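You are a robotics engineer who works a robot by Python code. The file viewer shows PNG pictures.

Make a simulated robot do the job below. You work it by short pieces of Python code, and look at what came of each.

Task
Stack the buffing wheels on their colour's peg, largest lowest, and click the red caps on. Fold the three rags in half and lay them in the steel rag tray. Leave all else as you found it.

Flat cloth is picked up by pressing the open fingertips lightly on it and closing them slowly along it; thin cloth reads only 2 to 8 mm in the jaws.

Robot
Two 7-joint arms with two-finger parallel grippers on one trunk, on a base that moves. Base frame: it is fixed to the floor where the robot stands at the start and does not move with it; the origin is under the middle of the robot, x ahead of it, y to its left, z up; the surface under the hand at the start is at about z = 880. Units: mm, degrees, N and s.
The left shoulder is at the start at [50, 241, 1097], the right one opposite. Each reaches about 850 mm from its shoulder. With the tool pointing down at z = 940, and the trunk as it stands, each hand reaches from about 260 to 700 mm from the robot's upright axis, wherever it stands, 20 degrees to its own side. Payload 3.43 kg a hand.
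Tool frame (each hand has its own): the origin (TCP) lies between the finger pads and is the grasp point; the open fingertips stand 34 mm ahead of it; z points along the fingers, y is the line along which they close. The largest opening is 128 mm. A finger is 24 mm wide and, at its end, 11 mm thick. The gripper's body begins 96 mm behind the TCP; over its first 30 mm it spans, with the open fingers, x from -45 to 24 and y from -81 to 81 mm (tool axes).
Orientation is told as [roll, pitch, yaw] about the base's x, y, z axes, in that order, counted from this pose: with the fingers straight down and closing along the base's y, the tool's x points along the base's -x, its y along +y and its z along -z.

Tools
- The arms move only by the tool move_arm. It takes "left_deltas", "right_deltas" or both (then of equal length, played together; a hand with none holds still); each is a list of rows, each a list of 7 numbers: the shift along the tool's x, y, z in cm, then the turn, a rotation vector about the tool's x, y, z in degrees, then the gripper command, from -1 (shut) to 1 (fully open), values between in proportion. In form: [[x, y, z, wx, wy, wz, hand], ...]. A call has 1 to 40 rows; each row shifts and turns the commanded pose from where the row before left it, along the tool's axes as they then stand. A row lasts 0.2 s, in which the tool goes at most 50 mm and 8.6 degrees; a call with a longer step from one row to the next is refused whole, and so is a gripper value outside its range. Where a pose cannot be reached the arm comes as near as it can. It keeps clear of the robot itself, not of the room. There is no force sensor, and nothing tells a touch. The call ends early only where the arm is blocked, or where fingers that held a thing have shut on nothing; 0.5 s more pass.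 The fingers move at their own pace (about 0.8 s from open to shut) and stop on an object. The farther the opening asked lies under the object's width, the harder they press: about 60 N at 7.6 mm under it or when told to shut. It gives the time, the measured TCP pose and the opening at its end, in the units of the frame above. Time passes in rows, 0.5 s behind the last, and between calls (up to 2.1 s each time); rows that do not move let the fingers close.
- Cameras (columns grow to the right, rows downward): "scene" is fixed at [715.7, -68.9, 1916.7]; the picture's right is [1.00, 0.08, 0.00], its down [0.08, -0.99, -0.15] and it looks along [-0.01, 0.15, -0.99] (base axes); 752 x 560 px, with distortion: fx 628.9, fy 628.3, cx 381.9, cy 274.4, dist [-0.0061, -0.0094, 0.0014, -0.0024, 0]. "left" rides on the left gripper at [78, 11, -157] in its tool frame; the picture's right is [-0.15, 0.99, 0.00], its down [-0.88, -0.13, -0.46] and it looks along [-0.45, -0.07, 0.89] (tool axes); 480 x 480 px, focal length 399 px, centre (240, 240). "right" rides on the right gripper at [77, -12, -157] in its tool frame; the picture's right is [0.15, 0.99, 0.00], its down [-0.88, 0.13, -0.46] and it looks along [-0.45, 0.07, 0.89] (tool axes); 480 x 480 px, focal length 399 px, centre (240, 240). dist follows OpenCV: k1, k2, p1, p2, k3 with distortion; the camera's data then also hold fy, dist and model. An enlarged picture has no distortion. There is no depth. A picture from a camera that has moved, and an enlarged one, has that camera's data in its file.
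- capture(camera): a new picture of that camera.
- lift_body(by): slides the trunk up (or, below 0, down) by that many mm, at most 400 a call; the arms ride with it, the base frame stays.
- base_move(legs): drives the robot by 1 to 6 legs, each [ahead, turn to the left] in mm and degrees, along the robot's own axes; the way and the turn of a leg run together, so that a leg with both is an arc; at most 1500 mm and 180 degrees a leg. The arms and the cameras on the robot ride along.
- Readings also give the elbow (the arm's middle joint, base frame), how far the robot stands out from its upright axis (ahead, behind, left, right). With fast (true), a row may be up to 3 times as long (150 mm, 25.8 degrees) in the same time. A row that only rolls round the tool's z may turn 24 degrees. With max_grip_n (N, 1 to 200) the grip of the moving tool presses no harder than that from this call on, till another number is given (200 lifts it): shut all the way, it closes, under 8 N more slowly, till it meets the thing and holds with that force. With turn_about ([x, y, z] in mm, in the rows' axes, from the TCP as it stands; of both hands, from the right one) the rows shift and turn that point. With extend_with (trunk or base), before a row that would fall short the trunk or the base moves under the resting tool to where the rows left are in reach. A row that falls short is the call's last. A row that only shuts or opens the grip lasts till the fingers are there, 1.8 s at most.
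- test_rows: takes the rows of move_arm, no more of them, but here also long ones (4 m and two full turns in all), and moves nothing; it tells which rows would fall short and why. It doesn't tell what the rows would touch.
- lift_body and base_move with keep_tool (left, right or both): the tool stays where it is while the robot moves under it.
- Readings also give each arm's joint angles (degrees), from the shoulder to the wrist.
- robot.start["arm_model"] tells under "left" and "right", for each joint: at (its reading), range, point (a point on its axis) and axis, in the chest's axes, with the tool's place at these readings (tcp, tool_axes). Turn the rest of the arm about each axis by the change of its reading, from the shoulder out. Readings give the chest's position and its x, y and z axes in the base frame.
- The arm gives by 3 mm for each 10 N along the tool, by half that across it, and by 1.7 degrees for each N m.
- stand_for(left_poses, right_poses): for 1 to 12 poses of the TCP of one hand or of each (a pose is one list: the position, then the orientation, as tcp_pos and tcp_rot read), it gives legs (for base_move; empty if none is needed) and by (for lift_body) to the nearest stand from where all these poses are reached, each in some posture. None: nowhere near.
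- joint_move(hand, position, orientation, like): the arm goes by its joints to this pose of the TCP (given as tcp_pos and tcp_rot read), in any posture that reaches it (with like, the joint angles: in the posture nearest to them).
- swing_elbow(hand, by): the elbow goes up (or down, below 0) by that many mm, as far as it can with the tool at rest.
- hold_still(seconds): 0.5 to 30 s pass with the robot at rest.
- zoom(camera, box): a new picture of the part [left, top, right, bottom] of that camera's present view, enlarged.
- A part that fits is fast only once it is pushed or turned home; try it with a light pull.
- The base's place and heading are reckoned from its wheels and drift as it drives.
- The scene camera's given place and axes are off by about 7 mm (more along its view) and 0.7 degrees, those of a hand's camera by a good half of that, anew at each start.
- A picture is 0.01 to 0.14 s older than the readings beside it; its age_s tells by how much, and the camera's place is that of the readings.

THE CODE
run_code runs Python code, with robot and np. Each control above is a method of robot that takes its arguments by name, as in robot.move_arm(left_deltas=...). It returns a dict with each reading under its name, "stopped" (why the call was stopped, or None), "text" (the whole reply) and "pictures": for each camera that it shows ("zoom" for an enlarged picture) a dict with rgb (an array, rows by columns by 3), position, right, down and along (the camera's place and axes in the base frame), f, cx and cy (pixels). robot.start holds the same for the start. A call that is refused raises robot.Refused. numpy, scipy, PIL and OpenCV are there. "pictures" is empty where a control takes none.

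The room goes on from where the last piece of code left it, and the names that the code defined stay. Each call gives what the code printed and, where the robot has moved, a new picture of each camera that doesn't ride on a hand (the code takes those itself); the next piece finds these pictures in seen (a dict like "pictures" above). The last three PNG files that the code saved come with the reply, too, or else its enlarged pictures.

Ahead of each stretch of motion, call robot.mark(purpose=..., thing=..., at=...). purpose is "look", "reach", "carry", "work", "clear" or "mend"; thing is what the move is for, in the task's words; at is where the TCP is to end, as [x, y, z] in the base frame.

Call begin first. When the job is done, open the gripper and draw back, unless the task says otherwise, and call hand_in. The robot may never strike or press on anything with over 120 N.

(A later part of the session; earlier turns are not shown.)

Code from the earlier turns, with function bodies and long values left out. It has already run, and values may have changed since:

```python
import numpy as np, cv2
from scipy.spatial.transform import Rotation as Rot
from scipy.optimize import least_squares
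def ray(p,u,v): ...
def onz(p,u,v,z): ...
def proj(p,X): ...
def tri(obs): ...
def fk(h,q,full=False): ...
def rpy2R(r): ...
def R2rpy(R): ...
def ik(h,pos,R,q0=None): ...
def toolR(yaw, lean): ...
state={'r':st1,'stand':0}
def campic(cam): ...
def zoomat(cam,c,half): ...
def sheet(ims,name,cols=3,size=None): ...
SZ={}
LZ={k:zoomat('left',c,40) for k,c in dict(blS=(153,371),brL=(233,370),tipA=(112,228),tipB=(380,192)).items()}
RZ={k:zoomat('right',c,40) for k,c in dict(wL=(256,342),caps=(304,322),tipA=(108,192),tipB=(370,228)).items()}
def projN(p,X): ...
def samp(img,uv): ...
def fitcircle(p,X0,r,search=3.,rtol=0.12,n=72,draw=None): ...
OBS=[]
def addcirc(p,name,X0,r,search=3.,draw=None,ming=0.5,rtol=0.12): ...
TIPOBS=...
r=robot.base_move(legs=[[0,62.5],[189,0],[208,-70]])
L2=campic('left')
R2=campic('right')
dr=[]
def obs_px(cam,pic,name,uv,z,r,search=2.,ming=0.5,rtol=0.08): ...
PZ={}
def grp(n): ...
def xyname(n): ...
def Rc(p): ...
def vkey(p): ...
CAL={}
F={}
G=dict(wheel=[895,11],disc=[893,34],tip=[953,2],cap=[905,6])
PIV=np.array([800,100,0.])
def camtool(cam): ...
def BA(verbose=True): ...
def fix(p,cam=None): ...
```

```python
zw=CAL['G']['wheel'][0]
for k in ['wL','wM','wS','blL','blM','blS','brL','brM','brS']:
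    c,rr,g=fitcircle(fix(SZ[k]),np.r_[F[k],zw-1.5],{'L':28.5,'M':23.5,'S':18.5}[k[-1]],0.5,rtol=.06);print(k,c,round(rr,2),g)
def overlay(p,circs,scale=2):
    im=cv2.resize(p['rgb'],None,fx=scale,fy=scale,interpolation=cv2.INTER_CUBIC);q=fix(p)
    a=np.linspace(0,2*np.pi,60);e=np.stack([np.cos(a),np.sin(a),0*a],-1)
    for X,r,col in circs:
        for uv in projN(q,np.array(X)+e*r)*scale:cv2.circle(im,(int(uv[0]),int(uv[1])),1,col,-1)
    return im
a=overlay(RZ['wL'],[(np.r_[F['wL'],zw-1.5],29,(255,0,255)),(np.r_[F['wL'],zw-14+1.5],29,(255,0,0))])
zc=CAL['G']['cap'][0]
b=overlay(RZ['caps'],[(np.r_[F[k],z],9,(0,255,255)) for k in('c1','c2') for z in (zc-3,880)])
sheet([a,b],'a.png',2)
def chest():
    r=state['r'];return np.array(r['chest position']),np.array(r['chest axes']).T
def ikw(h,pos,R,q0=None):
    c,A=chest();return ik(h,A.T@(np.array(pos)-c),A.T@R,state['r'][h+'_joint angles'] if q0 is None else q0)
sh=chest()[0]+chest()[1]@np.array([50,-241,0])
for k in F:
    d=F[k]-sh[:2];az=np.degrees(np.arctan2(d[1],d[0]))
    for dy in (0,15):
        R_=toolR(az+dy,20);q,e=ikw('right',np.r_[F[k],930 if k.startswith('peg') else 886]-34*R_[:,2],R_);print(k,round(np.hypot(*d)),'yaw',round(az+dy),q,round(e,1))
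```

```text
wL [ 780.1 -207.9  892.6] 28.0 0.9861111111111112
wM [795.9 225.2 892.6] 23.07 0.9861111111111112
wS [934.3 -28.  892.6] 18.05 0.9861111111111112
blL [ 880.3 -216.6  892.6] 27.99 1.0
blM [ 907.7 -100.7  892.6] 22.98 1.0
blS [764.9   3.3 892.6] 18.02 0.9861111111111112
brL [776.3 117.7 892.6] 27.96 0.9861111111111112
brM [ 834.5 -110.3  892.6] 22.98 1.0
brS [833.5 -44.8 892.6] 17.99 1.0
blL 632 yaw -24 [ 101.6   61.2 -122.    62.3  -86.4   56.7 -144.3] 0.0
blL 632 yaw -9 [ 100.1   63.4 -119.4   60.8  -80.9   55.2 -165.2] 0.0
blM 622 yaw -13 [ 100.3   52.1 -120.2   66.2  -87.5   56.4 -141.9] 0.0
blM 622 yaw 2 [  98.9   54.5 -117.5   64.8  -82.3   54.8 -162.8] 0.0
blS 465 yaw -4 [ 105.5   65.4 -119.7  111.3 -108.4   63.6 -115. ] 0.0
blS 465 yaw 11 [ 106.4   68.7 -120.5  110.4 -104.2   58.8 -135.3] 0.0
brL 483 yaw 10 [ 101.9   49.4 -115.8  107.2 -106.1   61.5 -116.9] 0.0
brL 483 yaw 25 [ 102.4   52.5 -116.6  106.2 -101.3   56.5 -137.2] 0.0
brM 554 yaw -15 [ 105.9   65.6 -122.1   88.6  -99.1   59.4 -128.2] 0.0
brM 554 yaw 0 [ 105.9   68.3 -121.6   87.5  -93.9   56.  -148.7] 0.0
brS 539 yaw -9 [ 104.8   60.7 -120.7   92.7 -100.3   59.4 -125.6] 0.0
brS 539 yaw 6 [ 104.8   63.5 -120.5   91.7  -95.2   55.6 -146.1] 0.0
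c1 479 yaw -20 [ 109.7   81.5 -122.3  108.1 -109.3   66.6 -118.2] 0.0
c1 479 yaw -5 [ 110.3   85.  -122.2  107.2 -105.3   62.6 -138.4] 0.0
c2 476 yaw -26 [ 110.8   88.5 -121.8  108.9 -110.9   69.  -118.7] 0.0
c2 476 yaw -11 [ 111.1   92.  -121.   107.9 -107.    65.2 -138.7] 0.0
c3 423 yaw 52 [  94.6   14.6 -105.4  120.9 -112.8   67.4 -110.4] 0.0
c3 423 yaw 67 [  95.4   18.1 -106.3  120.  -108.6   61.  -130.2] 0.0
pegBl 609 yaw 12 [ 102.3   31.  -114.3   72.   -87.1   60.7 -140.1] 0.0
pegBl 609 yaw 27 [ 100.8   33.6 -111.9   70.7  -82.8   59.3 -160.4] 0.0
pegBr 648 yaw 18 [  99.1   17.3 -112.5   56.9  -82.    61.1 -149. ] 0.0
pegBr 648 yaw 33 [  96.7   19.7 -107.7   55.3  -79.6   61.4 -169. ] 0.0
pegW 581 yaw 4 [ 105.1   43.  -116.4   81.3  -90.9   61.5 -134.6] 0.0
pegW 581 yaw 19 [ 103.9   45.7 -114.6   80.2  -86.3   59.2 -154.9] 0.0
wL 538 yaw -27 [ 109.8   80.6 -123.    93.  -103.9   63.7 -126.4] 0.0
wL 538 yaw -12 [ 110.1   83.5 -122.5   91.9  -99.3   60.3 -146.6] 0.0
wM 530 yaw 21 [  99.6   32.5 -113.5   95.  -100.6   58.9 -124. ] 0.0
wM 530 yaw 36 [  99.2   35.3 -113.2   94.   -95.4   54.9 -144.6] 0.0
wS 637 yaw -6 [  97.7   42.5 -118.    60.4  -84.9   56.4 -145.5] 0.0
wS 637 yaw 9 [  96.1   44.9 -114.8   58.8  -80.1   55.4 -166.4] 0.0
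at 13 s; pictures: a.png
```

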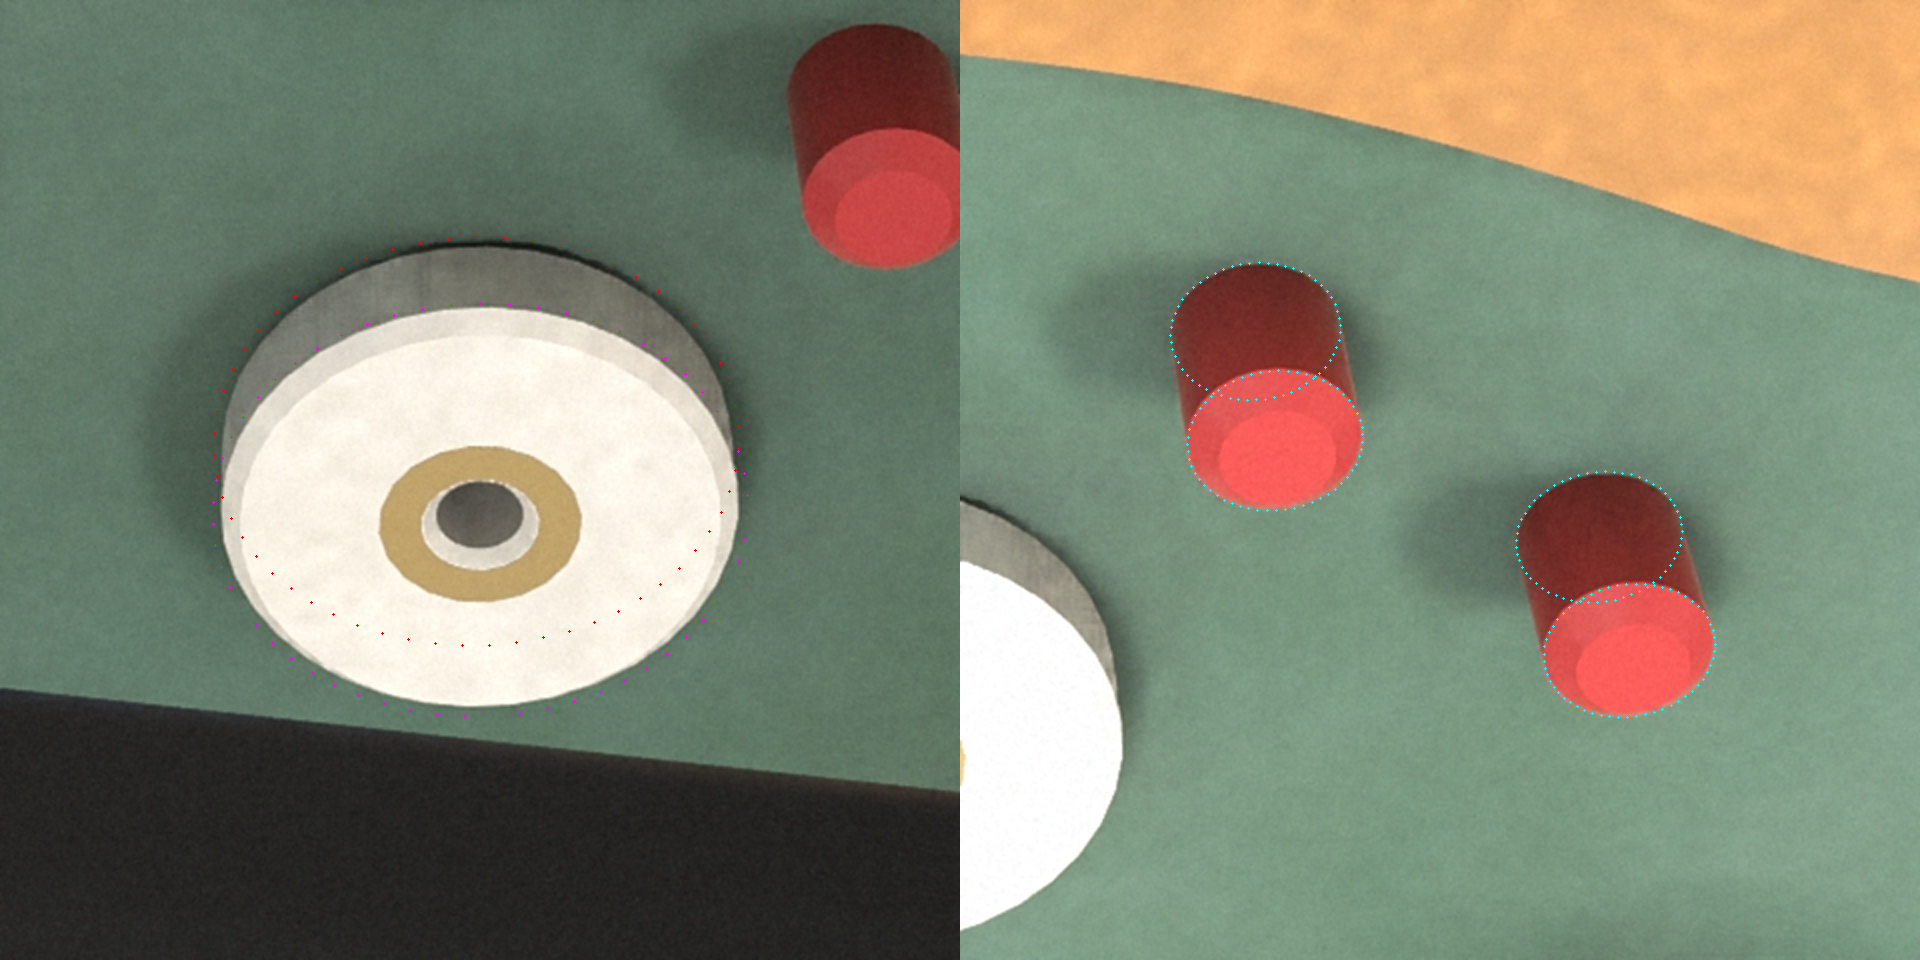

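```python
from scipy.spatial.transform import Slerp
CMD={}
def meas(h): r=state['r'];return np.array(r[h+'_tcp_pos'],float),rpy2R(r[h+'_tcp_rot'])
def resync(h):
    p,R_=meas(h);CMD[h]=dict(p=p,R=R_,g=CMD.get(h,{}).get('g',1.0))
for h in('left','right'):resync(h)
def gw(w): return float(np.clip(w/64-1,-1,1))
def curve(P,blend):
    # polyline with rounded corners; returns dense points and the waypoint parameter of each
    P=[np.array(p,float) for p in P];out=[(P[0],0.)];n=len(P)-1
    def line(a,b):
        for t in np.linspace(0,1,30)[1:]:out.append((a[0]+(b[0]-a[0])*t,a[1]+(b[1]-a[1])*t))
    for i in range(1,n):
        l0=np.linalg.norm(P[i]-P[i-1])+1e-6;l1=np.linalg.norm(P[i+1]-P[i])+1e-6;b=blend[i-1]
        b0,b1=(b if isinstance(b,tuple) else (b,b));f0=min(b0/l0,1-(out[-1][1]-(i-1)));f1=min(b1/l1,.5 if i<n-1 else .95)
        A=(P[i]+(P[i-1]-P[i])*f0,i-f0);B=(P[i]+(P[i+1]-P[i])*f1,i+f1);line(out[-1],A)
        for t in np.linspace(0,1,30)[1:]:out.append(((1-t)**2*A[0]+2*t*(1-t)*P[i]+t*t*B[0],(1-t)**2*A[1]+2*t*(1-t)*i+t*t*B[1]))
    line(out[-1],(P[n],float(n)));return np.array([o[0] for o in out]),np.array([o[1] for o in out])
def plan(h,W,vmax=42,wmax=7.5,v0=14,v1=8,acc=12,n=None):
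    # W: list of dict(p,R,g,b,v); returns poses for each row
    c=CMD[h];P=[c['p']];Rs=[c['R']];gs=[c['g']];vs=[]
    for w in W:
        P.append(w.get('p',P[-1]));Rs.append(w.get('R',Rs[-1]));gs.append(w.get('g',gs[-1]));vs.append(w.get('v',vmax))
    X,s=curve(P,[w.get('b',30) for w in W[:-1]]);s=np.clip(s,0,len(W));sl=Slerp(np.arange(len(P)),Rot.from_matrix(np.array(Rs)));Q=sl(s)
    dl=np.linalg.norm(np.diff(X,axis=0),axis=1);da=np.degrees((Q[:-1].inv()*Q[1:]).magnitude());ds=np.maximum(dl,da*vmax/wmax)+1e-9
    v=np.array([vs[min(int(k),len(W)-1)] for k in s],float);v[0]=min(v[0],v0);v[-1]=min(v[-1],v1)
    for i in range(1,len(v)):v[i]=min(v[i],np.sqrt(v[i-1]**2+2*acc*ds[i-1]))
    for i in range(len(v)-2,-1,-1):v[i]=min(v[i],np.sqrt(v[i+1]**2+2*acc*ds[i]))
    t=np.r_[0,np.cumsum(ds/((v[1:]+v[:-1])/2))];n=n or max(1,int(np.ceil(t[-1])));tt=np.linspace(0,t[-1],n+1)[1:]
    si=np.interp(tt,t,s);return [dict(p=np.array([np.interp(a,t,X[:,k]) for k in range(3)]),R=sl(b).as_matrix(),g=float(np.interp(b,np.arange(len(P)),gs))) for a,b in zip(tt,si)]
def torows(h,poses):
    c=CMD[h];rows=[]
    for q in poses:
        rows.append([*map(float,c['R'].T@(q['p']-c['p'])/10),*map(float,np.degrees(Rot.from_matrix(c['R'].T@q['R']).as_rotvec())),float(q['g'])]);c=q
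    return rows
def play(poses,test=False,quiet=False,**kw):
    a={h+'_deltas':torows(h,p) for h,p in poses.items()}
    if test: t=robot.test_rows(**a);print(t['text']);return t
    r=robot.move_arm(**a,**kw);state['r']=r
    for h,p in poses.items():
        CMD[h]=dict(p[-1]);m,Rm=meas(h)
        if not quiet:print(h,len(p),'rows t',r['clock'],'pos',m,'err',m-CMD[h]['p'],'rot err',np.round(np.degrees(Rot.from_matrix(Rm@CMD[h]['R'].T).as_rotvec()),2).tolist(),'w',r[h+'_grip_width'],'q',np.round(r[h+'_joint angles']).astype(int),'chest z',r['chest position'][2])
    if r['stopped']:
        print('STOPPED',r['stopped'],r['text'])
        for h in poses:resync(h)
        raise RuntimeError('stopped')
    return r
def go(h,W,test=False,tail=[],kw={},**o):
    ps=plan(h,W,**o)
    for g in tail:ps.append(dict(ps[-1],g=g))
    return play({h:ps},test,**kw)
LEAN=20;ZT=880.
def az(xy): d=np.array(xy[:2])-sh[:2];return float(np.degrees(np.arctan2(d[1],d[0])))
def tcp_for(xy,zlow,yaw,xt=3.,lean=None):
    # TCP such that the low fingertip corner is at zlow and the object's axis crosses the tip edge at tool x=xt
    R_=toolR(yaw,LEAN if lean is None else lean);low=R_@np.array([12,0,34]);a=R_@np.array([xt,0,34])
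    return np.array([xy[0]-a[0],xy[1]-a[1],zlow-low[2]]),R_
DIA={'L':56,'M':46,'S':36};UP=np.array([0,0,1.])
p,R_=tcp_for(F['brL'],ZT+2,az(F['brL']))
W=[dict(p=p+55*UP,R=R_,g=gw(56+18))]
go('right',W,test=True)
robot.mark(purpose='reach',thing='large brown buffing wheel',at=p.tolist())
go('right',W)
pic=campic('right');sheet([pic],'a.png',1,960)
```

```text
every row is in reach
right 6 rows t 14.5 pos [768.  116.1 972.9] err [ 0.3 -0.2 -0.2] rot err [0.15, 0.23, -0.09] w 74.3 q [ 112   49 -118  107  -97   64 -120] chest z 1197.3
at 14 s; pictures: scene, a.png
```

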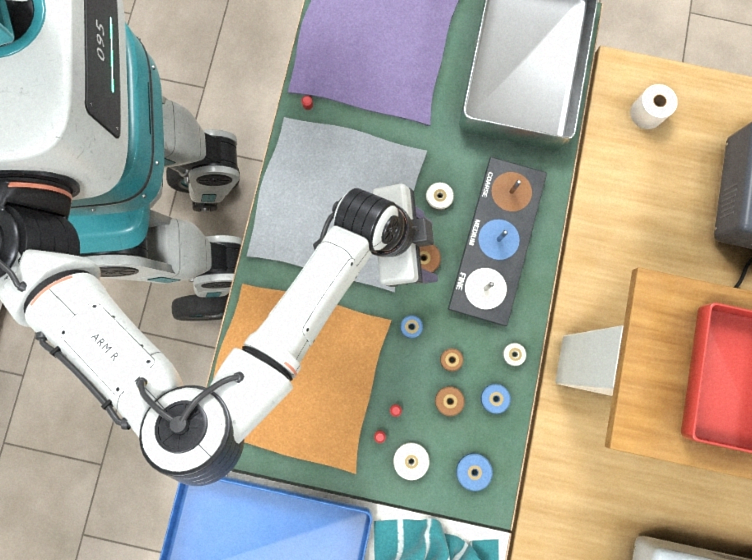

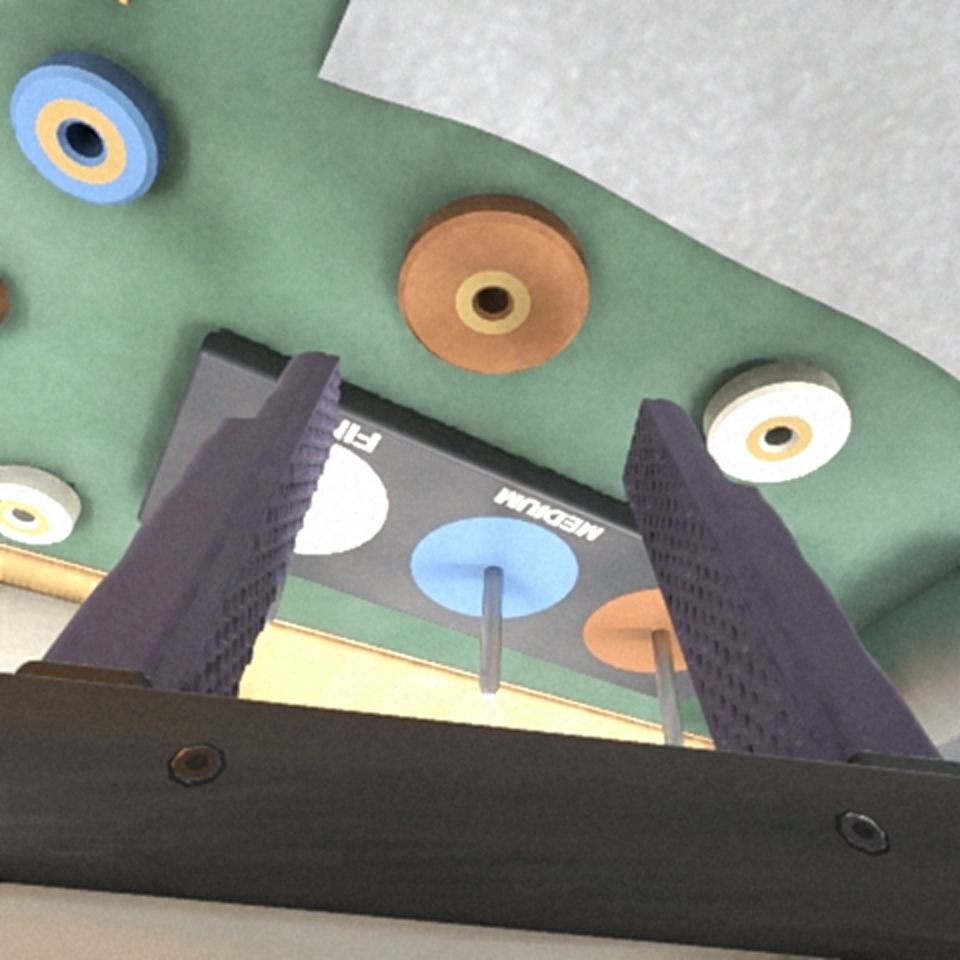

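```python
def feat(n):
    z,r=CAL['G'][grp(n)];return np.r_[F[xyname(n)],z],r
def look(cam,names,ming=0.6):
    pic=dict(campic(cam),cam=cam,stand=state['stand']);q=fix(pic);dr=[]
    for n in names:
        X,r=feat(n);uv=projN(q,X)
        if not(10<uv[0]<470 and 10<uv[1]<470):continue
        obs=onz(pic,*uv,X[2]);d=np.linalg.norm(X-pic['position']);p=zoomat(cam,uv,max(40,r*1.3*pic['f']/d))
        c,rr,g=fitcircle(fix(p),X,r,1.5,draw=dr,rtol=.03)
        print(n,'off',np.round(c-X,2)[:2].tolist(),'r',round(rr,2),'q',round(g,2))
        if g>=ming:OBS.append(dict(p=p,name=n,uv=projN(fix(p),c),ang=rr/np.linalg.norm(c-fix(p)['position'])))
    return dr
dr=look('right',['brL','blS','wM','wS','pegBl','pegBr'])
sheet(dr,'a.png',6);BA()
```

```text
brL off [0.61, -0.31] r 10.96 q 1.0
blS off [0.47, -0.39] r 10.97 q 1.0
wM off [0.65, -0.26] r 10.95 q 1.0
wS off [0.57, -0.63] r 10.99 q 0.75
pegBl off [0.77, -0.38] r 33.93 q 0.94
pegBr off [0.69, -0.21] r 34.02 q 0.5
scene [ 2.24 -4.25  4.74] [ 0.14  0.23 -0.15] sd [2.18 2.12 1.95] [0.11 0.12 0.2 ]
left [-1.42 -2.84  4.61] [ 0.12 -0.09  0.11] sd [0.74 0.62 1.41] [0.14 0.18 0.11]
right [-1.96 -2.49  2.47] [-0.23 -0.02  0.16] sd [0.38 0.46 1.34] [0.09 0.09 0.09]
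stand 0 [ 0.2  -4.71 -0.1 ]
wheel [894.41  10.95] sd [1.2  0.03]
disc [896.61  33.89] sd [1.21 0.07]
tip [952.44   2.02] sd [1.22 0.03]
cap [901.72   6.05] sd [1.3  0.03]
finger [11.79 64.96 33.72] sd [0.14 0.45 0.51]
blL [ 880.12 -217.06] sd [1.11 0.92]
blM [ 907.62 -101.08] sd [1.02 0.76]
blS [764.79   3.09] sd [0.86 0.51]
brL [776.33 117.51] sd [0.83 0.44]
brM [ 834.42 -110.67] sd [0.97 0.71]
brS [833.38 -45.04] sd [0.92 0.61]
c1 [ 749.18 -131.68] sd [0.99 0.7 ]
c2 [ 727.35 -174.24] sd [1.04 0.76]
c3 [558.52 371.65] sd [0.93 0.78]
pegBl [897.59 157.69] sd [0.91 0.53]
pegBr [914.9  241.03] sd [0.96 0.59]
pegW [880.39  74.35] sd [0.89 0.52]
wL [ 779.86 -208.32] sd [1.07 0.83]
wM [795.95 225.17] sd [0.86 0.51]
wS [934.3  -28.33] sd [1.01 0.69]
rms 0.3051422825977177 max 2.1914571474432583 tips [ 0.02  0.06  0.21 -0.11 -0.15 -0.42 -0.1   0.35  0.29  0.58 -0.07 -0.92 -0.08 -0.34 -0.23  0.61]
at 14 s; pictures: a.png
```

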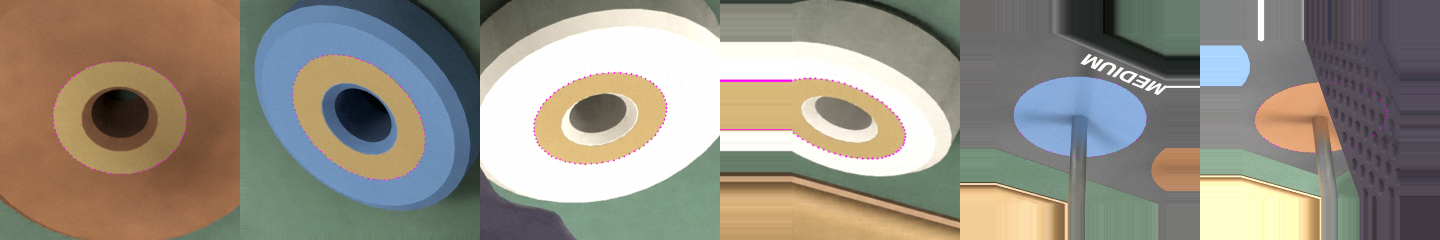

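```python
ZT=880.3
p,R_=tcp_for(F['brL'],ZT+2.2,az(F['brL']))
go('right',[dict(p=p,R=R_)],v1=5,tail=[CMD['right']['g'],-1],kw=dict(max_grip_n=25))
HELD={}
def held(h,zbot,top=14.1,r=10.95,rt=.03):
    # ring of the held thing, on a level plane at known height; returns its bottom centre in the tool frame
    m,Rm=meas(h);pic=dict(campic(h),cam=h,stand=state['stand']);X=m+Rm@np.array([3,0,34.]);X[2]=zbot+top
    p=zoomat(h,projN(fix(pic),X),45);dr=[];c,rr,g=fitcircle(fix(p),X,r,2.5,draw=dr,rtol=rt)
    b=Rm.T@(c-top*UP-m);print('held',c,'r',round(rr,2),'q',round(g,2),'bottom in tool',np.round(b,2).tolist());HELD[h]=dict(b=b,up=Rm.T@UP,pic=pic,zoom=p);return pic,p
pic,pz=held('right',ZT);sheet([pic,pz],'a.png',2,720)
```

```text
right 6 rows t 17.4 pos [767.8 116.  918.5] err [ 0.2 -0.  -0.1] rot err [0.17, 0.13, -0.16] w 53.8 q [ 105   48 -120  106 -104   59 -117] chest z 1197.2
held [776.2 117.4 894.4] r 10.94 q 1.0 bottom in tool [5.0, -0.12, 38.82]
at 17 s; pictures: scene, a.png
```

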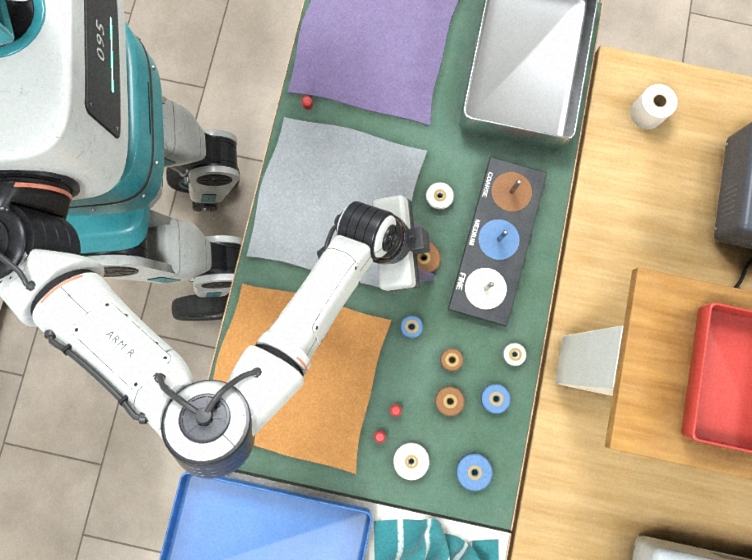

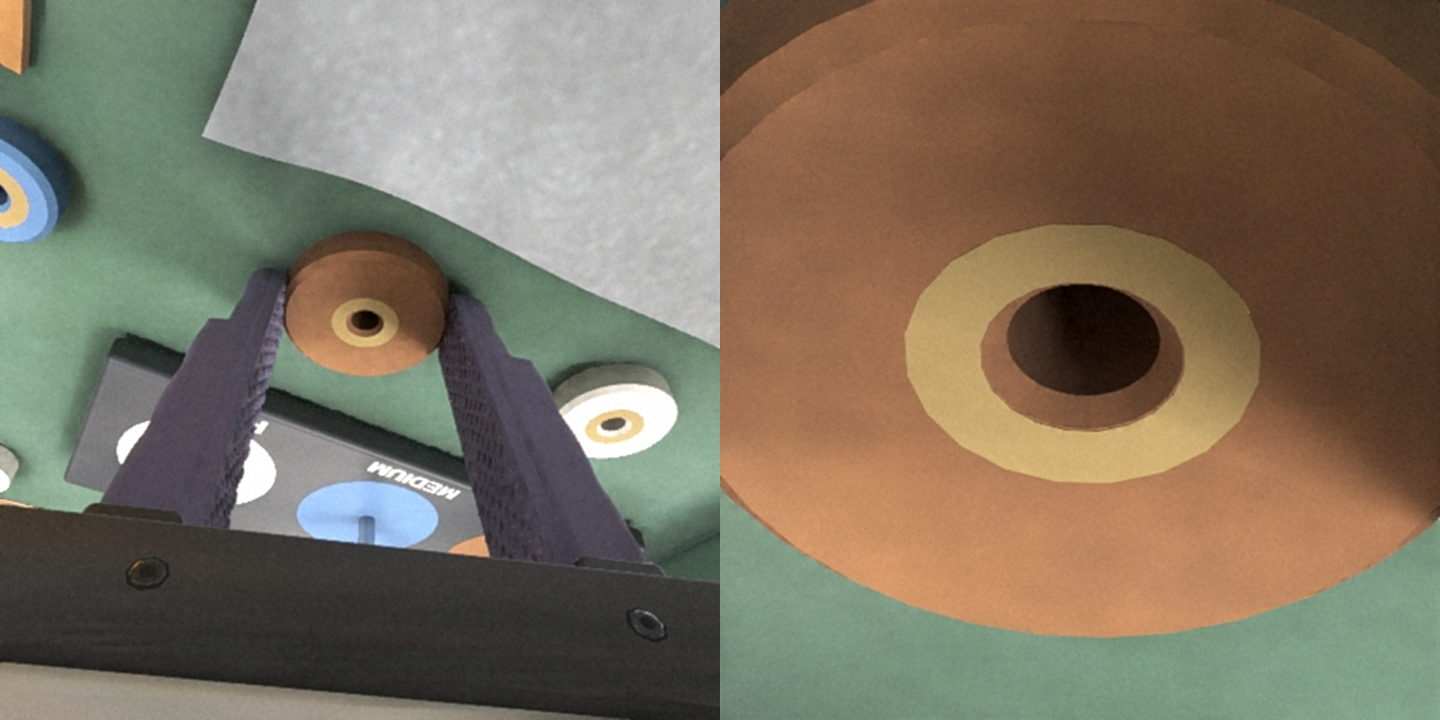

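```python
ZB=896.5;ZTIP=952.4
def place_pose(h,xy,zbot,yaw,lean=None):
    R_=toolR(yaw,LEAN if lean is None else lean);return np.r_[xy,zbot]-R_@HELD[h]['b'],R_
def carry(h,peg,name,zb,yaw=None,hover=8):
    yaw=az(F[peg]) if yaw is None else yaw
    p1,R1_=place_pose(h,F[peg],ZTIP+hover,yaw);p0=CMD[h]['p'];zt=p1[2]+22
    robot.mark(purpose='carry',thing=name,at=place_pose(h,F[peg],zb,yaw)[0].tolist())
    go(h,[dict(p=np.r_[p0[:2],zt],b=(65,55)),dict(p=np.r_[p1[:2],zt],R=R1_,b=(50,18)),dict(p=p1)],v1=6)
def check(h,peg,top=14.1,r=10.95,zring=None):
    m,Rm=meas(h);b=m+Rm@HELD[h]['b'];pic=dict(campic(h),cam=h,stand=state['stand']);q=fix(pic);dr=[]
    X=b+top*UP;p=zoomat(h,projN(q,X),45);c,rr,g=fitcircle(fix(p),X,r,2,draw=dr,rtol=.03)
    print('held ring off',np.round(c-X,2).tolist(),round(rr,2),round(g,2))
    X2,r2=feat(peg) if zring is None else (np.r_[F[peg],zring],10.95)
    p2=zoomat(h,projN(q,X2),75);c2,rr,g=fitcircle(fix(p2),X2,r2,2,draw=dr,rtol=.02)
    print('target off',np.round(c2-X2,2).tolist(),round(rr,2),round(g,2),' held-target',np.round(c-c2,2).tolist(), 'held-peg',np.round(c[:2]-F[peg],2).tolist())
    return pic,p2,dr,c,c2
carry('right','pegBr','large brown buffing wheel',ZB,yaw=16)
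pic,p2,dr,c,c2=check('right','pegBr');sheet([pic,p2]+dr,'a.png',2,600)
```

```text
right 9 rows t 19.7 pos [907.2 239.  998.2] err [ 0.6  0.2 -0.4] rot err [-0.08, 0.29, -0.3] w 53.8 q [ 101   16 -108   55  -83   67 -148] chest z 1196.8
held ring off [0.21, 0.24, 0.0] 10.94 1.0
target off [-0.12, 0.14, 0.0] 33.86 0.75  held-target [0.73, 0.21, 77.46] held-peg [0.61, 0.35]
at 20 s; pictures: scene, a.png
```

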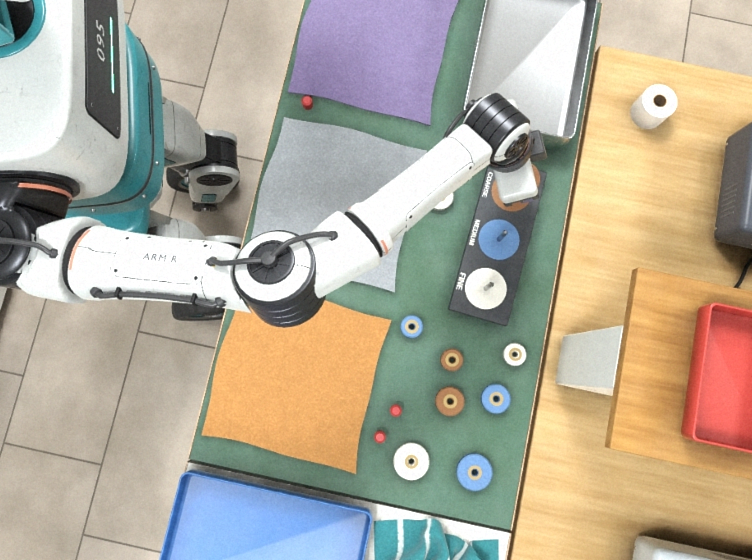

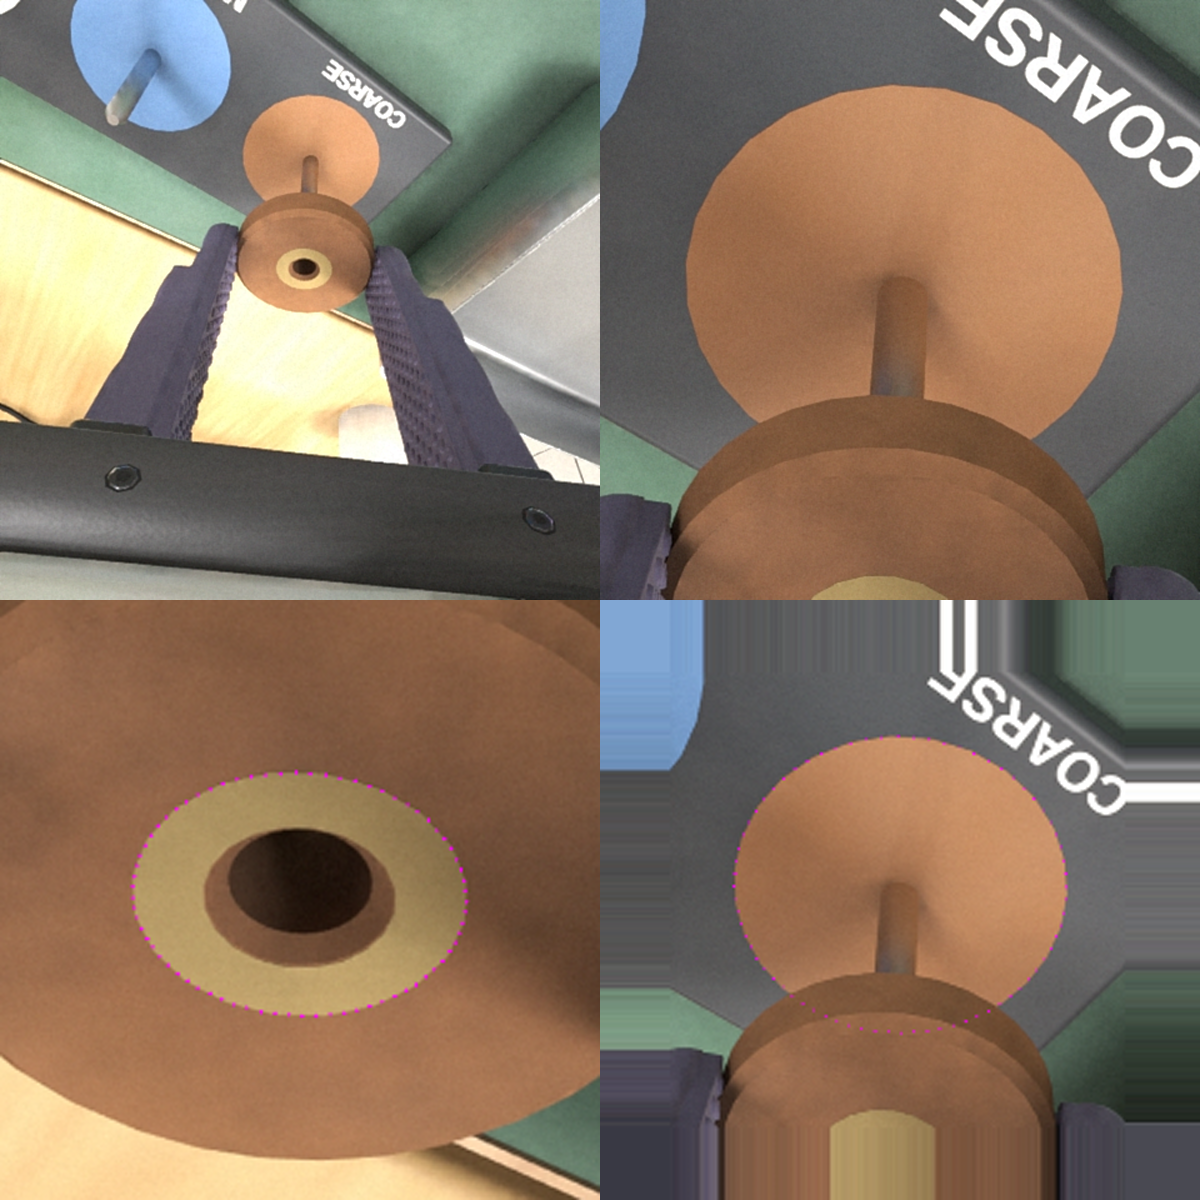

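```python
def lower(h,zb,dxy,open_to=None):
    m,Rm=meas(h);b=m+Rm@HELD[h]['b'];p0=CMD[h]['p'];p1=p0+np.r_[dxy,-6];p2=p0+np.r_[dxy,zb+0.4-b[2]]
    go(h,[dict(p=p1,b=2,v=8),dict(p=p1-8*UP,b=1,v=8),dict(p=p2,v=16)],v0=6,v1=4,tail=[] if open_to is None else [CMD[h]['g'],gw(open_to)])
lower('right',ZB,-(c-c2)[:2]*.85)
pic,p2,dr,c,c2=check('right','pegBr');dr+=look('right',['pegBl'],ming=2);sheet([pic,p2],'a.png',2,600)
```

```text
right 6 rows t 21.3 pos [906.1 238.1 935.6] err [ 0.1 -0.5  0.1] rot err [-0.05, 0.19, -0.3] w 53.8 q [  96   16 -111   55  -85   60 -146] chest z 1196.5
held ring off [0.23, 0.37, 0.0] 10.96 0.86
target off [-0.44, 0.31, 0.0] 33.9 0.51  held-target [0.03, -0.71, 14.87] held-peg [-0.41, -0.4]
pegBl off [-0.28, 0.36] r 33.91 q 0.9
at 21 s; pictures: scene, a.png
```

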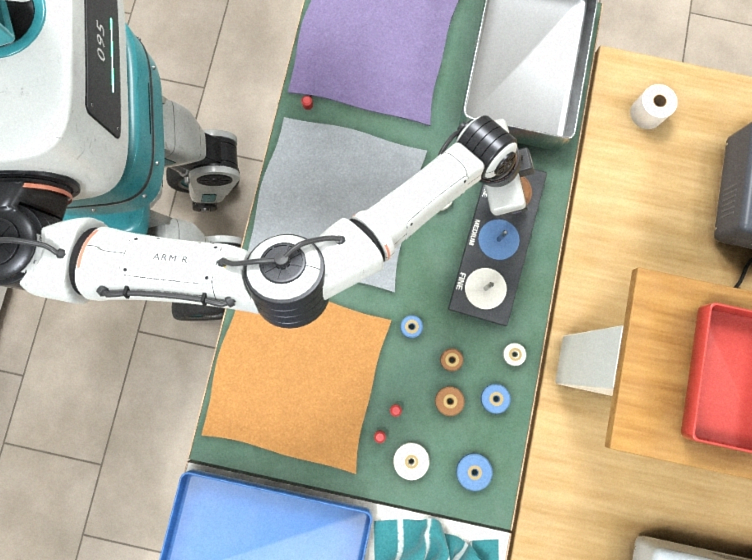

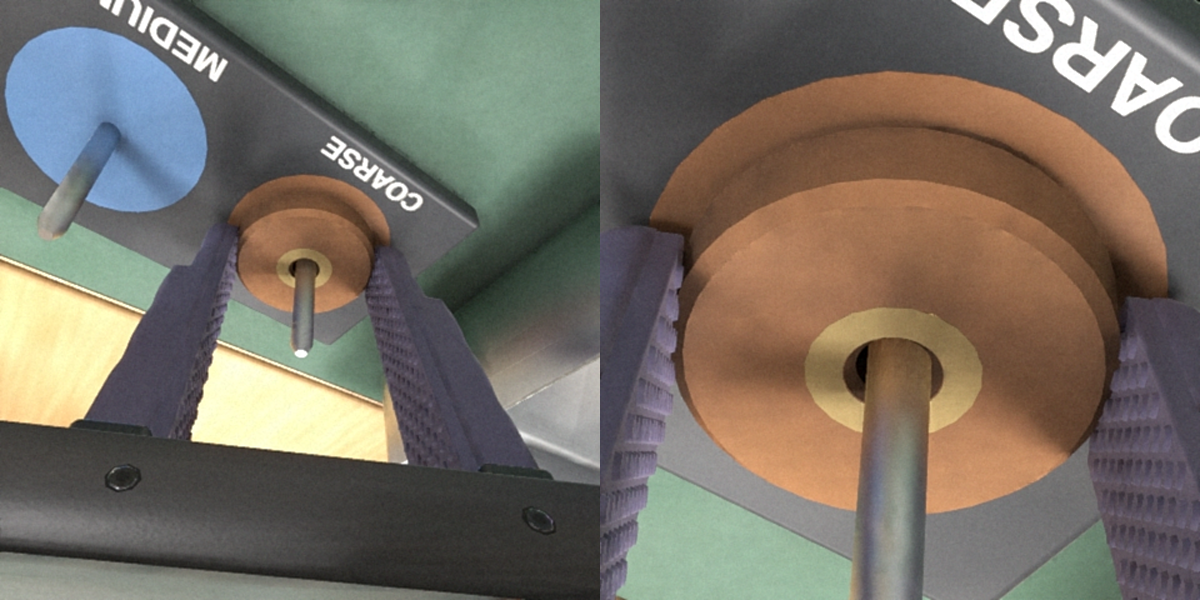

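```python
NAME={'w':'white','bl':'blue','br':'brown'};SZN={'L':'large','M':'medium','S':'small'};PEG={'w':'pegW','bl':'pegBl','br':'pegBr'}
def wname(k):return f"{SZN[k[-1]]} {NAME[k[:-1]]} buffing wheel"
def release(h,thing,width):
    robot.mark(purpose='clear',thing=thing,at=CMD[h]['p'].tolist())
    play({h:[dict(CMD[h],g=gw(width))]},quiet=True)
def fetch(h,xy,name,width,yaw=None,zlow=None,zsafe=1012,force=25,xt=3.):
    yaw=az(xy) if yaw is None else yaw
    p,R_=tcp_for(xy,ZT+2.2 if zlow is None else zlow,yaw,xt);p0=CMD[h]['p']
    robot.mark(purpose='reach',thing=name,at=p.tolist())
    W=[dict(p=np.r_[p0[:2],zsafe+8],b=(25,50)),dict(p=np.r_[p[:2],zsafe],R=R_,g=gw(width),b=(50,60)),dict(p=p)]
    go(h,W,v1=5,tail=[gw(width),-1],kw=dict(max_grip_n=force))
def zlevel(k):return ZB+14*'LMS'.index(k[-1])
def wheel_to_hover(k,yaw=None,pyaw=None):
    fetch('right',F[k],wname(k),DIA[k[-1]]+16,yaw)
    pic0,_=held('right',ZT);w=state['r']['right_grip_width'];assert abs(w-DIA[k[-1]]+2)<2.5,w
    peg=PEG[k[:-1]];carry('right',peg,wname(k),zlevel(k),pyaw)
    pic,p2,dr,c,c2=check('right',peg,zring=None if k[-1]=='L' else zlevel(k)+.1)
    return pic0,pic,p2,c,c2
release('right',wname('brL'),56+12)
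pic0,pic,p2,c,c2=wheel_to_hover('blL',pyaw=10);sheet([pic0,pic,p2],'a.png',3,500)
```

```text
right 19 rows t 27.2 pos [ 872.1 -213.6  917.8] err [ 0.1 -0.1 -0.8] rot err [-0.17, -0.15, -0.04] w 54.2 q [  99   61 -119   61  -88   58 -145] chest z 1197.3
held [ 879.1 -217.3  894.4] r 10.96 q 1.0 bottom in tool [5.51, -0.49, 37.93]
right 14 rows t 30.3 pos [890.1 156.9 997.8] err [ 0.3  0.1 -0.1] rot err [0.2, -0.07, -0.03] w 54.2 q [ 105   30 -112   70  -86   65 -140] chest z 1196.8
held ring off [-0.09, 0.4, 0.0] 10.96 1.0
target off [0.2, 0.01, 0.0] 33.87 0.75  held-target [0.02, 0.59, 77.77] held-peg [0.23, 0.6]
at 30 s; pictures: scene, a.png
```

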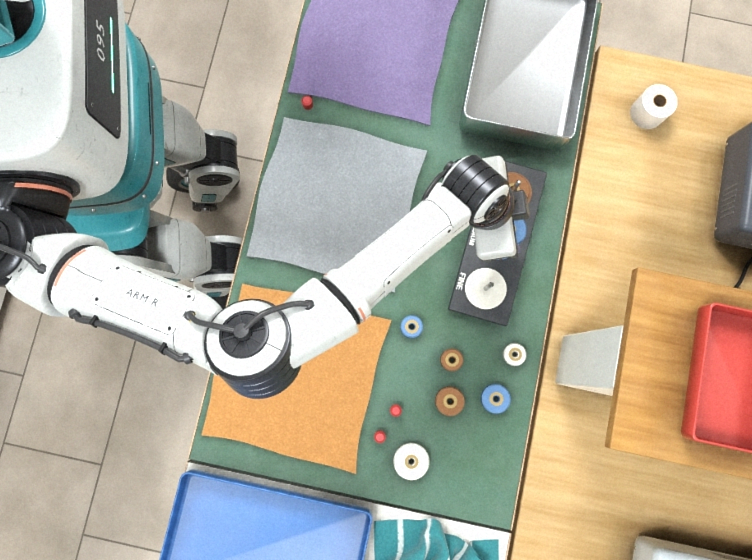

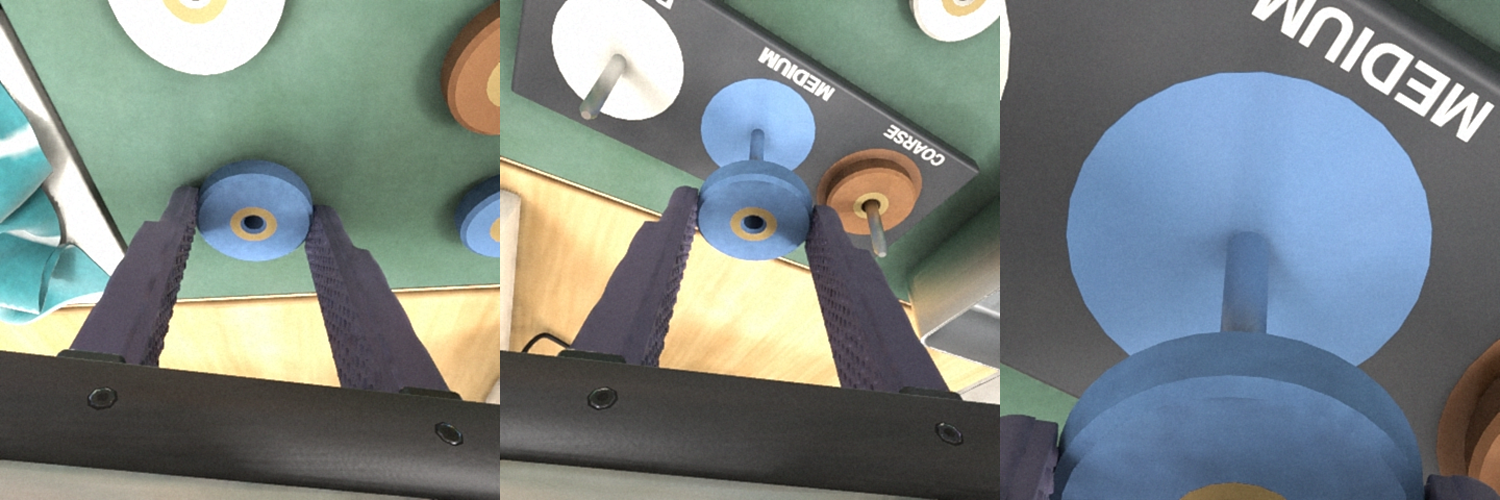

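```python
def finish(k,c,c2):
    d=(c-c2)[:2] if k[-1]=='L' else c[:2]-F[PEG[k[:-1]]]
    assert np.hypot(*d)<2,d
    lower('right',zlevel(k),-d*.6)
    m,Rm=meas('right');b=m+Rm@HELD['right']['b'];pic=dict(campic('right'),cam='right',stand=state['stand'])
    X=b+14.1*UP;p=zoomat('right',projN(fix(pic),X),60);cc,rr,g=fitcircle(fix(p),X,10.95,2,rtol=.03)
    print(k,'seated: bottom',b,'ring off',np.round(cc-X,2).tolist(),round(g,2));assert np.hypot(*(cc-X)[:2])<1.5
    release('right',wname(k),DIA[k[-1]]+12);return pic
pa=finish('blL',c,c2)
pic0,pic,p2,c,c2=wheel_to_hover('wL',pyaw=4);sheet([pa,pic0,pic],'a.png',3,500)
```

```text
right 6 rows t 32.0 pos [890.1 156.2 934.2] err [ 0.3 -0.3 -0.3] rot err [0.19, 0.03, -0.03] w 54.2 q [  99   30 -114   70  -90   59 -138] chest z 1196.8
blL seated: bottom [897.8 157.2 896.7] ring off [0.14, 0.43, 0.0] 0.86
right 17 rows t 37.3 pos [ 772.2 -204.1  918.6] err [0.2 0.2 0. ] rot err [-0.12, 0.17, -0.05] w 54.7 q [ 108   80 -121   92 -104   64 -127] chest z 1197.3
held [ 779.3 -208.7  894.4] r 10.96 q 1.0 bottom in tool [5.11, -0.71, 38.88]
right 12 rows t 40.1 pos [872.5  74.7 998.7] err [0.6 0.2 0. ] rot err [-0.09, -0.01, -0.03] w 54.5 q [ 106   43 -112   80  -90   67 -137] chest z 1197.1
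held ring off [-0.14, 0.68, 0.0] 10.98 1.0
target off [-0.34, 0.22, 0.0] 33.89 0.75  held-target [0.84, 0.63, 77.9] held-peg [0.49, 0.84]
at 40 s; pictures: scene, a.png
```

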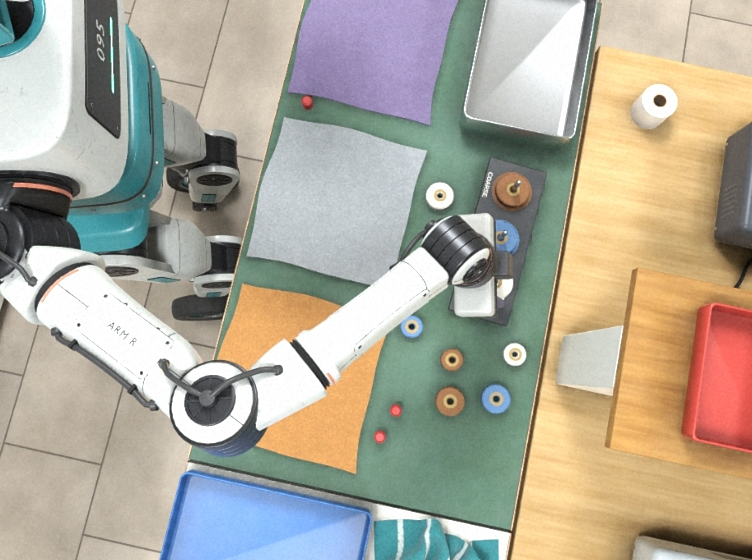

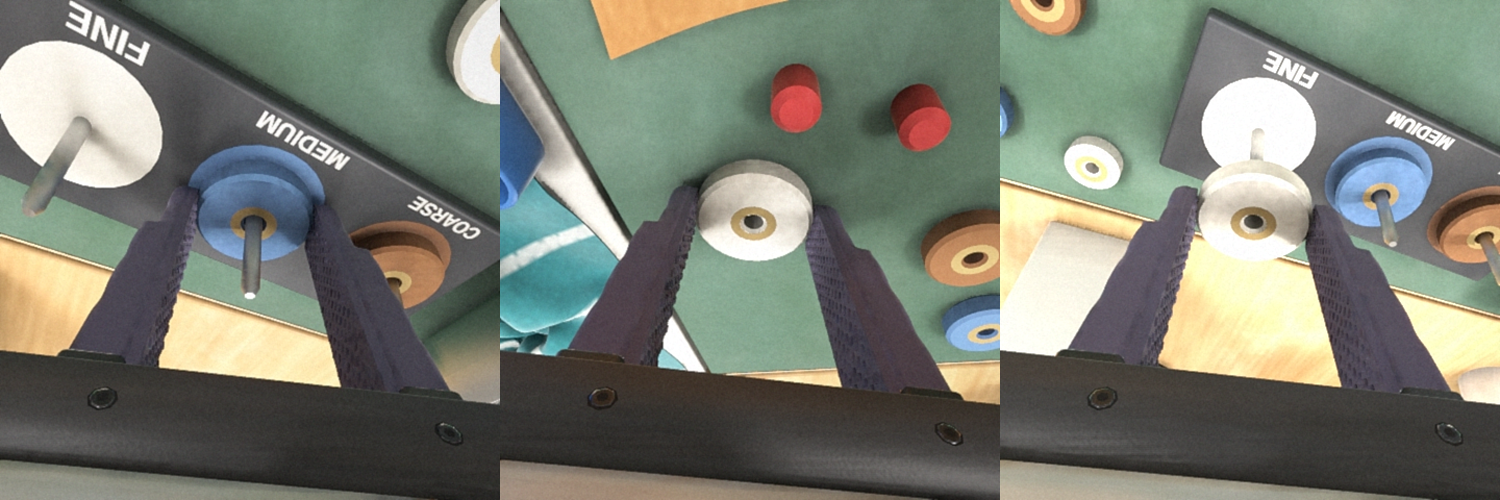

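```python
def wheel_to_hover(k,yaw=None,pyaw=None,extra=14):
    fetch('right',F[k],wname(k),DIA[k[-1]]+extra,yaw)
    pic0,_=held('right',ZT);w=state['r']['right_grip_width'];assert abs(w-DIA[k[-1]]+2)<2.5,w
    HELD['right']['b'][1]=-0.1
    peg=PEG[k[:-1]];carry('right',peg,wname(k),zlevel(k),pyaw)
    pic,p2,dr,c,c2=check('right',peg,zring=None if k[-1]=='L' else zlevel(k)+.1)
    return pic0,pic,p2,c,c2
pa=finish('wL',c,c2)
pic0,pic,p2,c,c2=wheel_to_hover('wM',yaw=10,pyaw=4);sheet([pa,pic0,pic],'a.png',3,500)
```

```text
right 6 rows t 41.7 pos [871.6  73.6 934.6] err [ 0.2 -0.5 -0.6] rot err [-0.09, -0.01, -0.13] w 54.5 q [ 100   43 -113   80  -95   60 -134] chest z 1197.1
wL seated: bottom [880.1  73.4 896.3] ring off [-0.09, 0.66, 0.0] 0.88
right 12 rows t 46.0 pos [787.1 223.6 918.5] err [-0.2 -0.  -0.1] rot err [0.02, -0.1, -0.1] w 44.8 q [ 100   29 -114   94 -102   62 -111] chest z 1196.5
held [796.  225.1 894.4] r 10.97 q 1.0 bottom in tool [4.69, -0.08, 38.96]
right 9 rows t 48.2 pos [871.8  73.3 997.7] err [ 0.3 -0.5 -0.9] rot err [0.1, -0.09, -0.17] w 44.8 q [ 107   44 -113   80  -90   66 -137] chest z 1196.3
held ring off [0.23, 0.01, 0.0] 10.98 1.0
target off [-0.68, -0.58, 0.0] 10.87 0.88  held-target [1.28, 0.1, 63.0] held-peg [0.61, -0.48]
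at 48 s; pictures: scene, a.png
```

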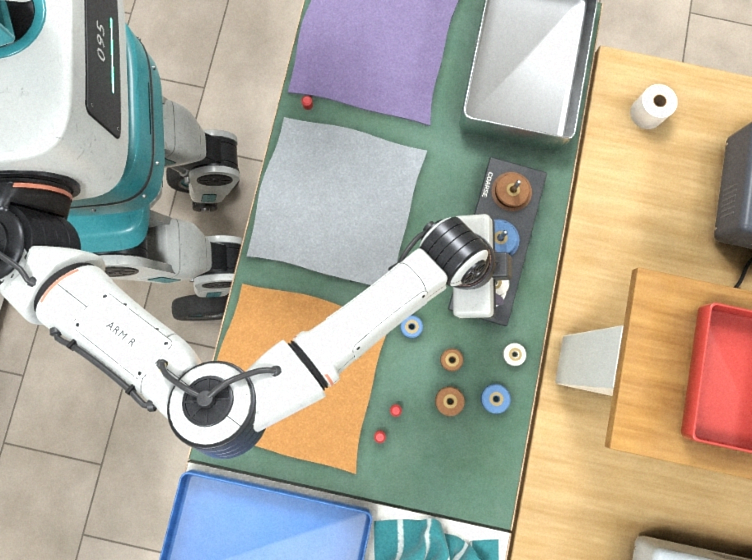

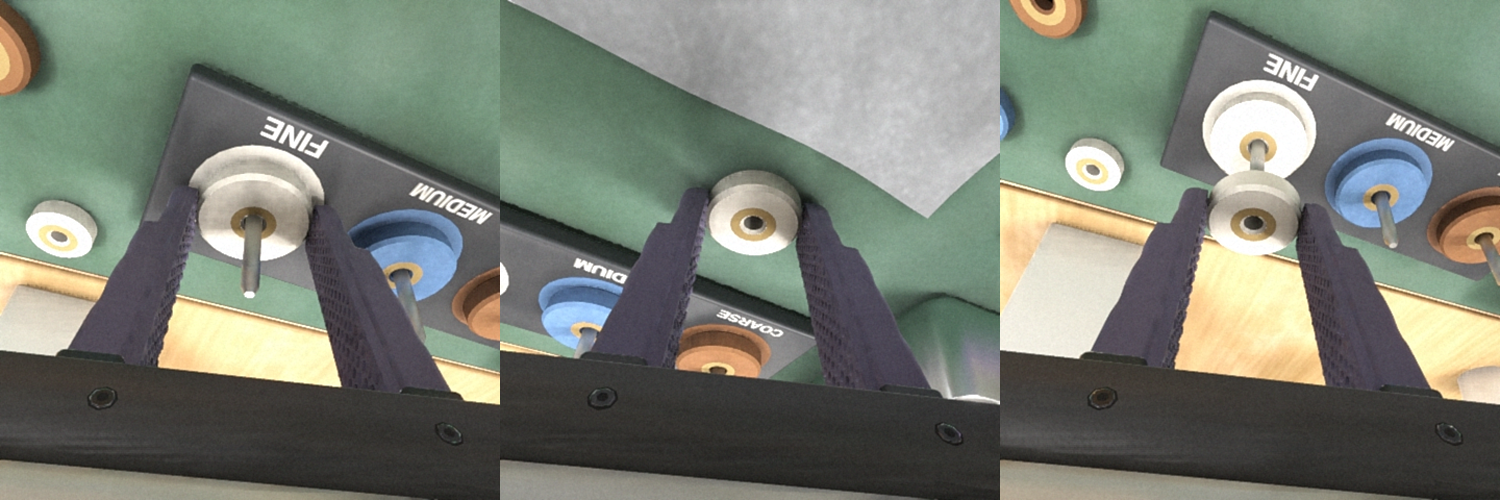

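```python
pa=finish('wM',c,c2)
pic0,pic,p2,c,c2=wheel_to_hover('blM',yaw=-15,pyaw=10)
pb=finish('blM',c,c2)
pic1,pic,p2,c,c2=wheel_to_hover('brM',yaw=-30,pyaw=16,extra=12);sheet([pa,pic0,pb,pic1,pic,p2],'a.png',3,500)
```

```text
right 5 rows t 49.5 pos [870.9  74.  949.1] err [-0.2 -0.1 -0.9] rot err [0.1, -0.09, -0.17] w 44.8 q [ 102   43 -114   81  -93   61 -134] chest z 1196.3
wM seated: bottom [879.9  74.6 910.9] ring off [0.16, -0.12, 0.0] 0.88
right 12 rows t 54.1 pos [899.5 -98.7 917.8] err [ 0.4  0.1 -0.8] rot err [0.06, -0.12, -0.07] w 45.0 q [  97   52 -114   65  -91   59 -139] chest z 1196.8
held [ 907.2 -101.3  894.4] r 10.97 q 1.0 bottom in tool [5.31, -0.61, 37.99]
right 11 rows t 56.8 pos [889.8 156.6 997.6] err [ 0.1  0.2 -0.3] rot err [0.22, -0.16, 0.07] w 45.0 q [ 103   31 -109   71  -88   67 -140] chest z 1197.6
held ring off [0.06, -0.05, 0.0] 10.98 0.99
target off [-0.06, 0.06, 0.0] 10.93 0.86  held-target [0.34, 0.24, 63.61] held-peg [0.28, 0.3]
right 5 rows t 58.1 pos [889.9 156.2 948.1] err [ 0.4 -0.  -0.6] rot err [0.22, -0.16, -0.03] w 45.0 q [ 100   31 -112   71  -90   61 -138] chest z 1196.5
blM seated: bottom [897.9 157.6 910.6] ring off [0.03, -0.03, 0.0] 0.86
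right 15 rows t 63.0 pos [ 827.2 -105.8  918.3] err [ 0.4  0.5 -0.3] rot err [-0.08, 0.05, -0.03] w 44.6 q [ 105   62 -121   87 -101   64 -111] chest z 1196.9
held [ 834.2 -110.7  894.4] r 10.95 q 1.0 bottom in tool [5.05, -0.67, 38.6]
right 14 rows t 66.2 pos [906.3 239.5 998.2] err [-0.4  0.7 -0.2] rot err [0.27, 0.08, -0.2] w 44.6 q [ 100   17 -106   55  -85   67 -147] chest z 1196.9
held ring off [-0.11, 0.07, 0.0] 10.95 1.0
target off [-0.95, -0.56, 0.0] 10.93 0.86  held-target [0.36, 1.5, 63.7] held-peg [-0.59, 0.93]
at 66 s; pictures: scene, a.png
```

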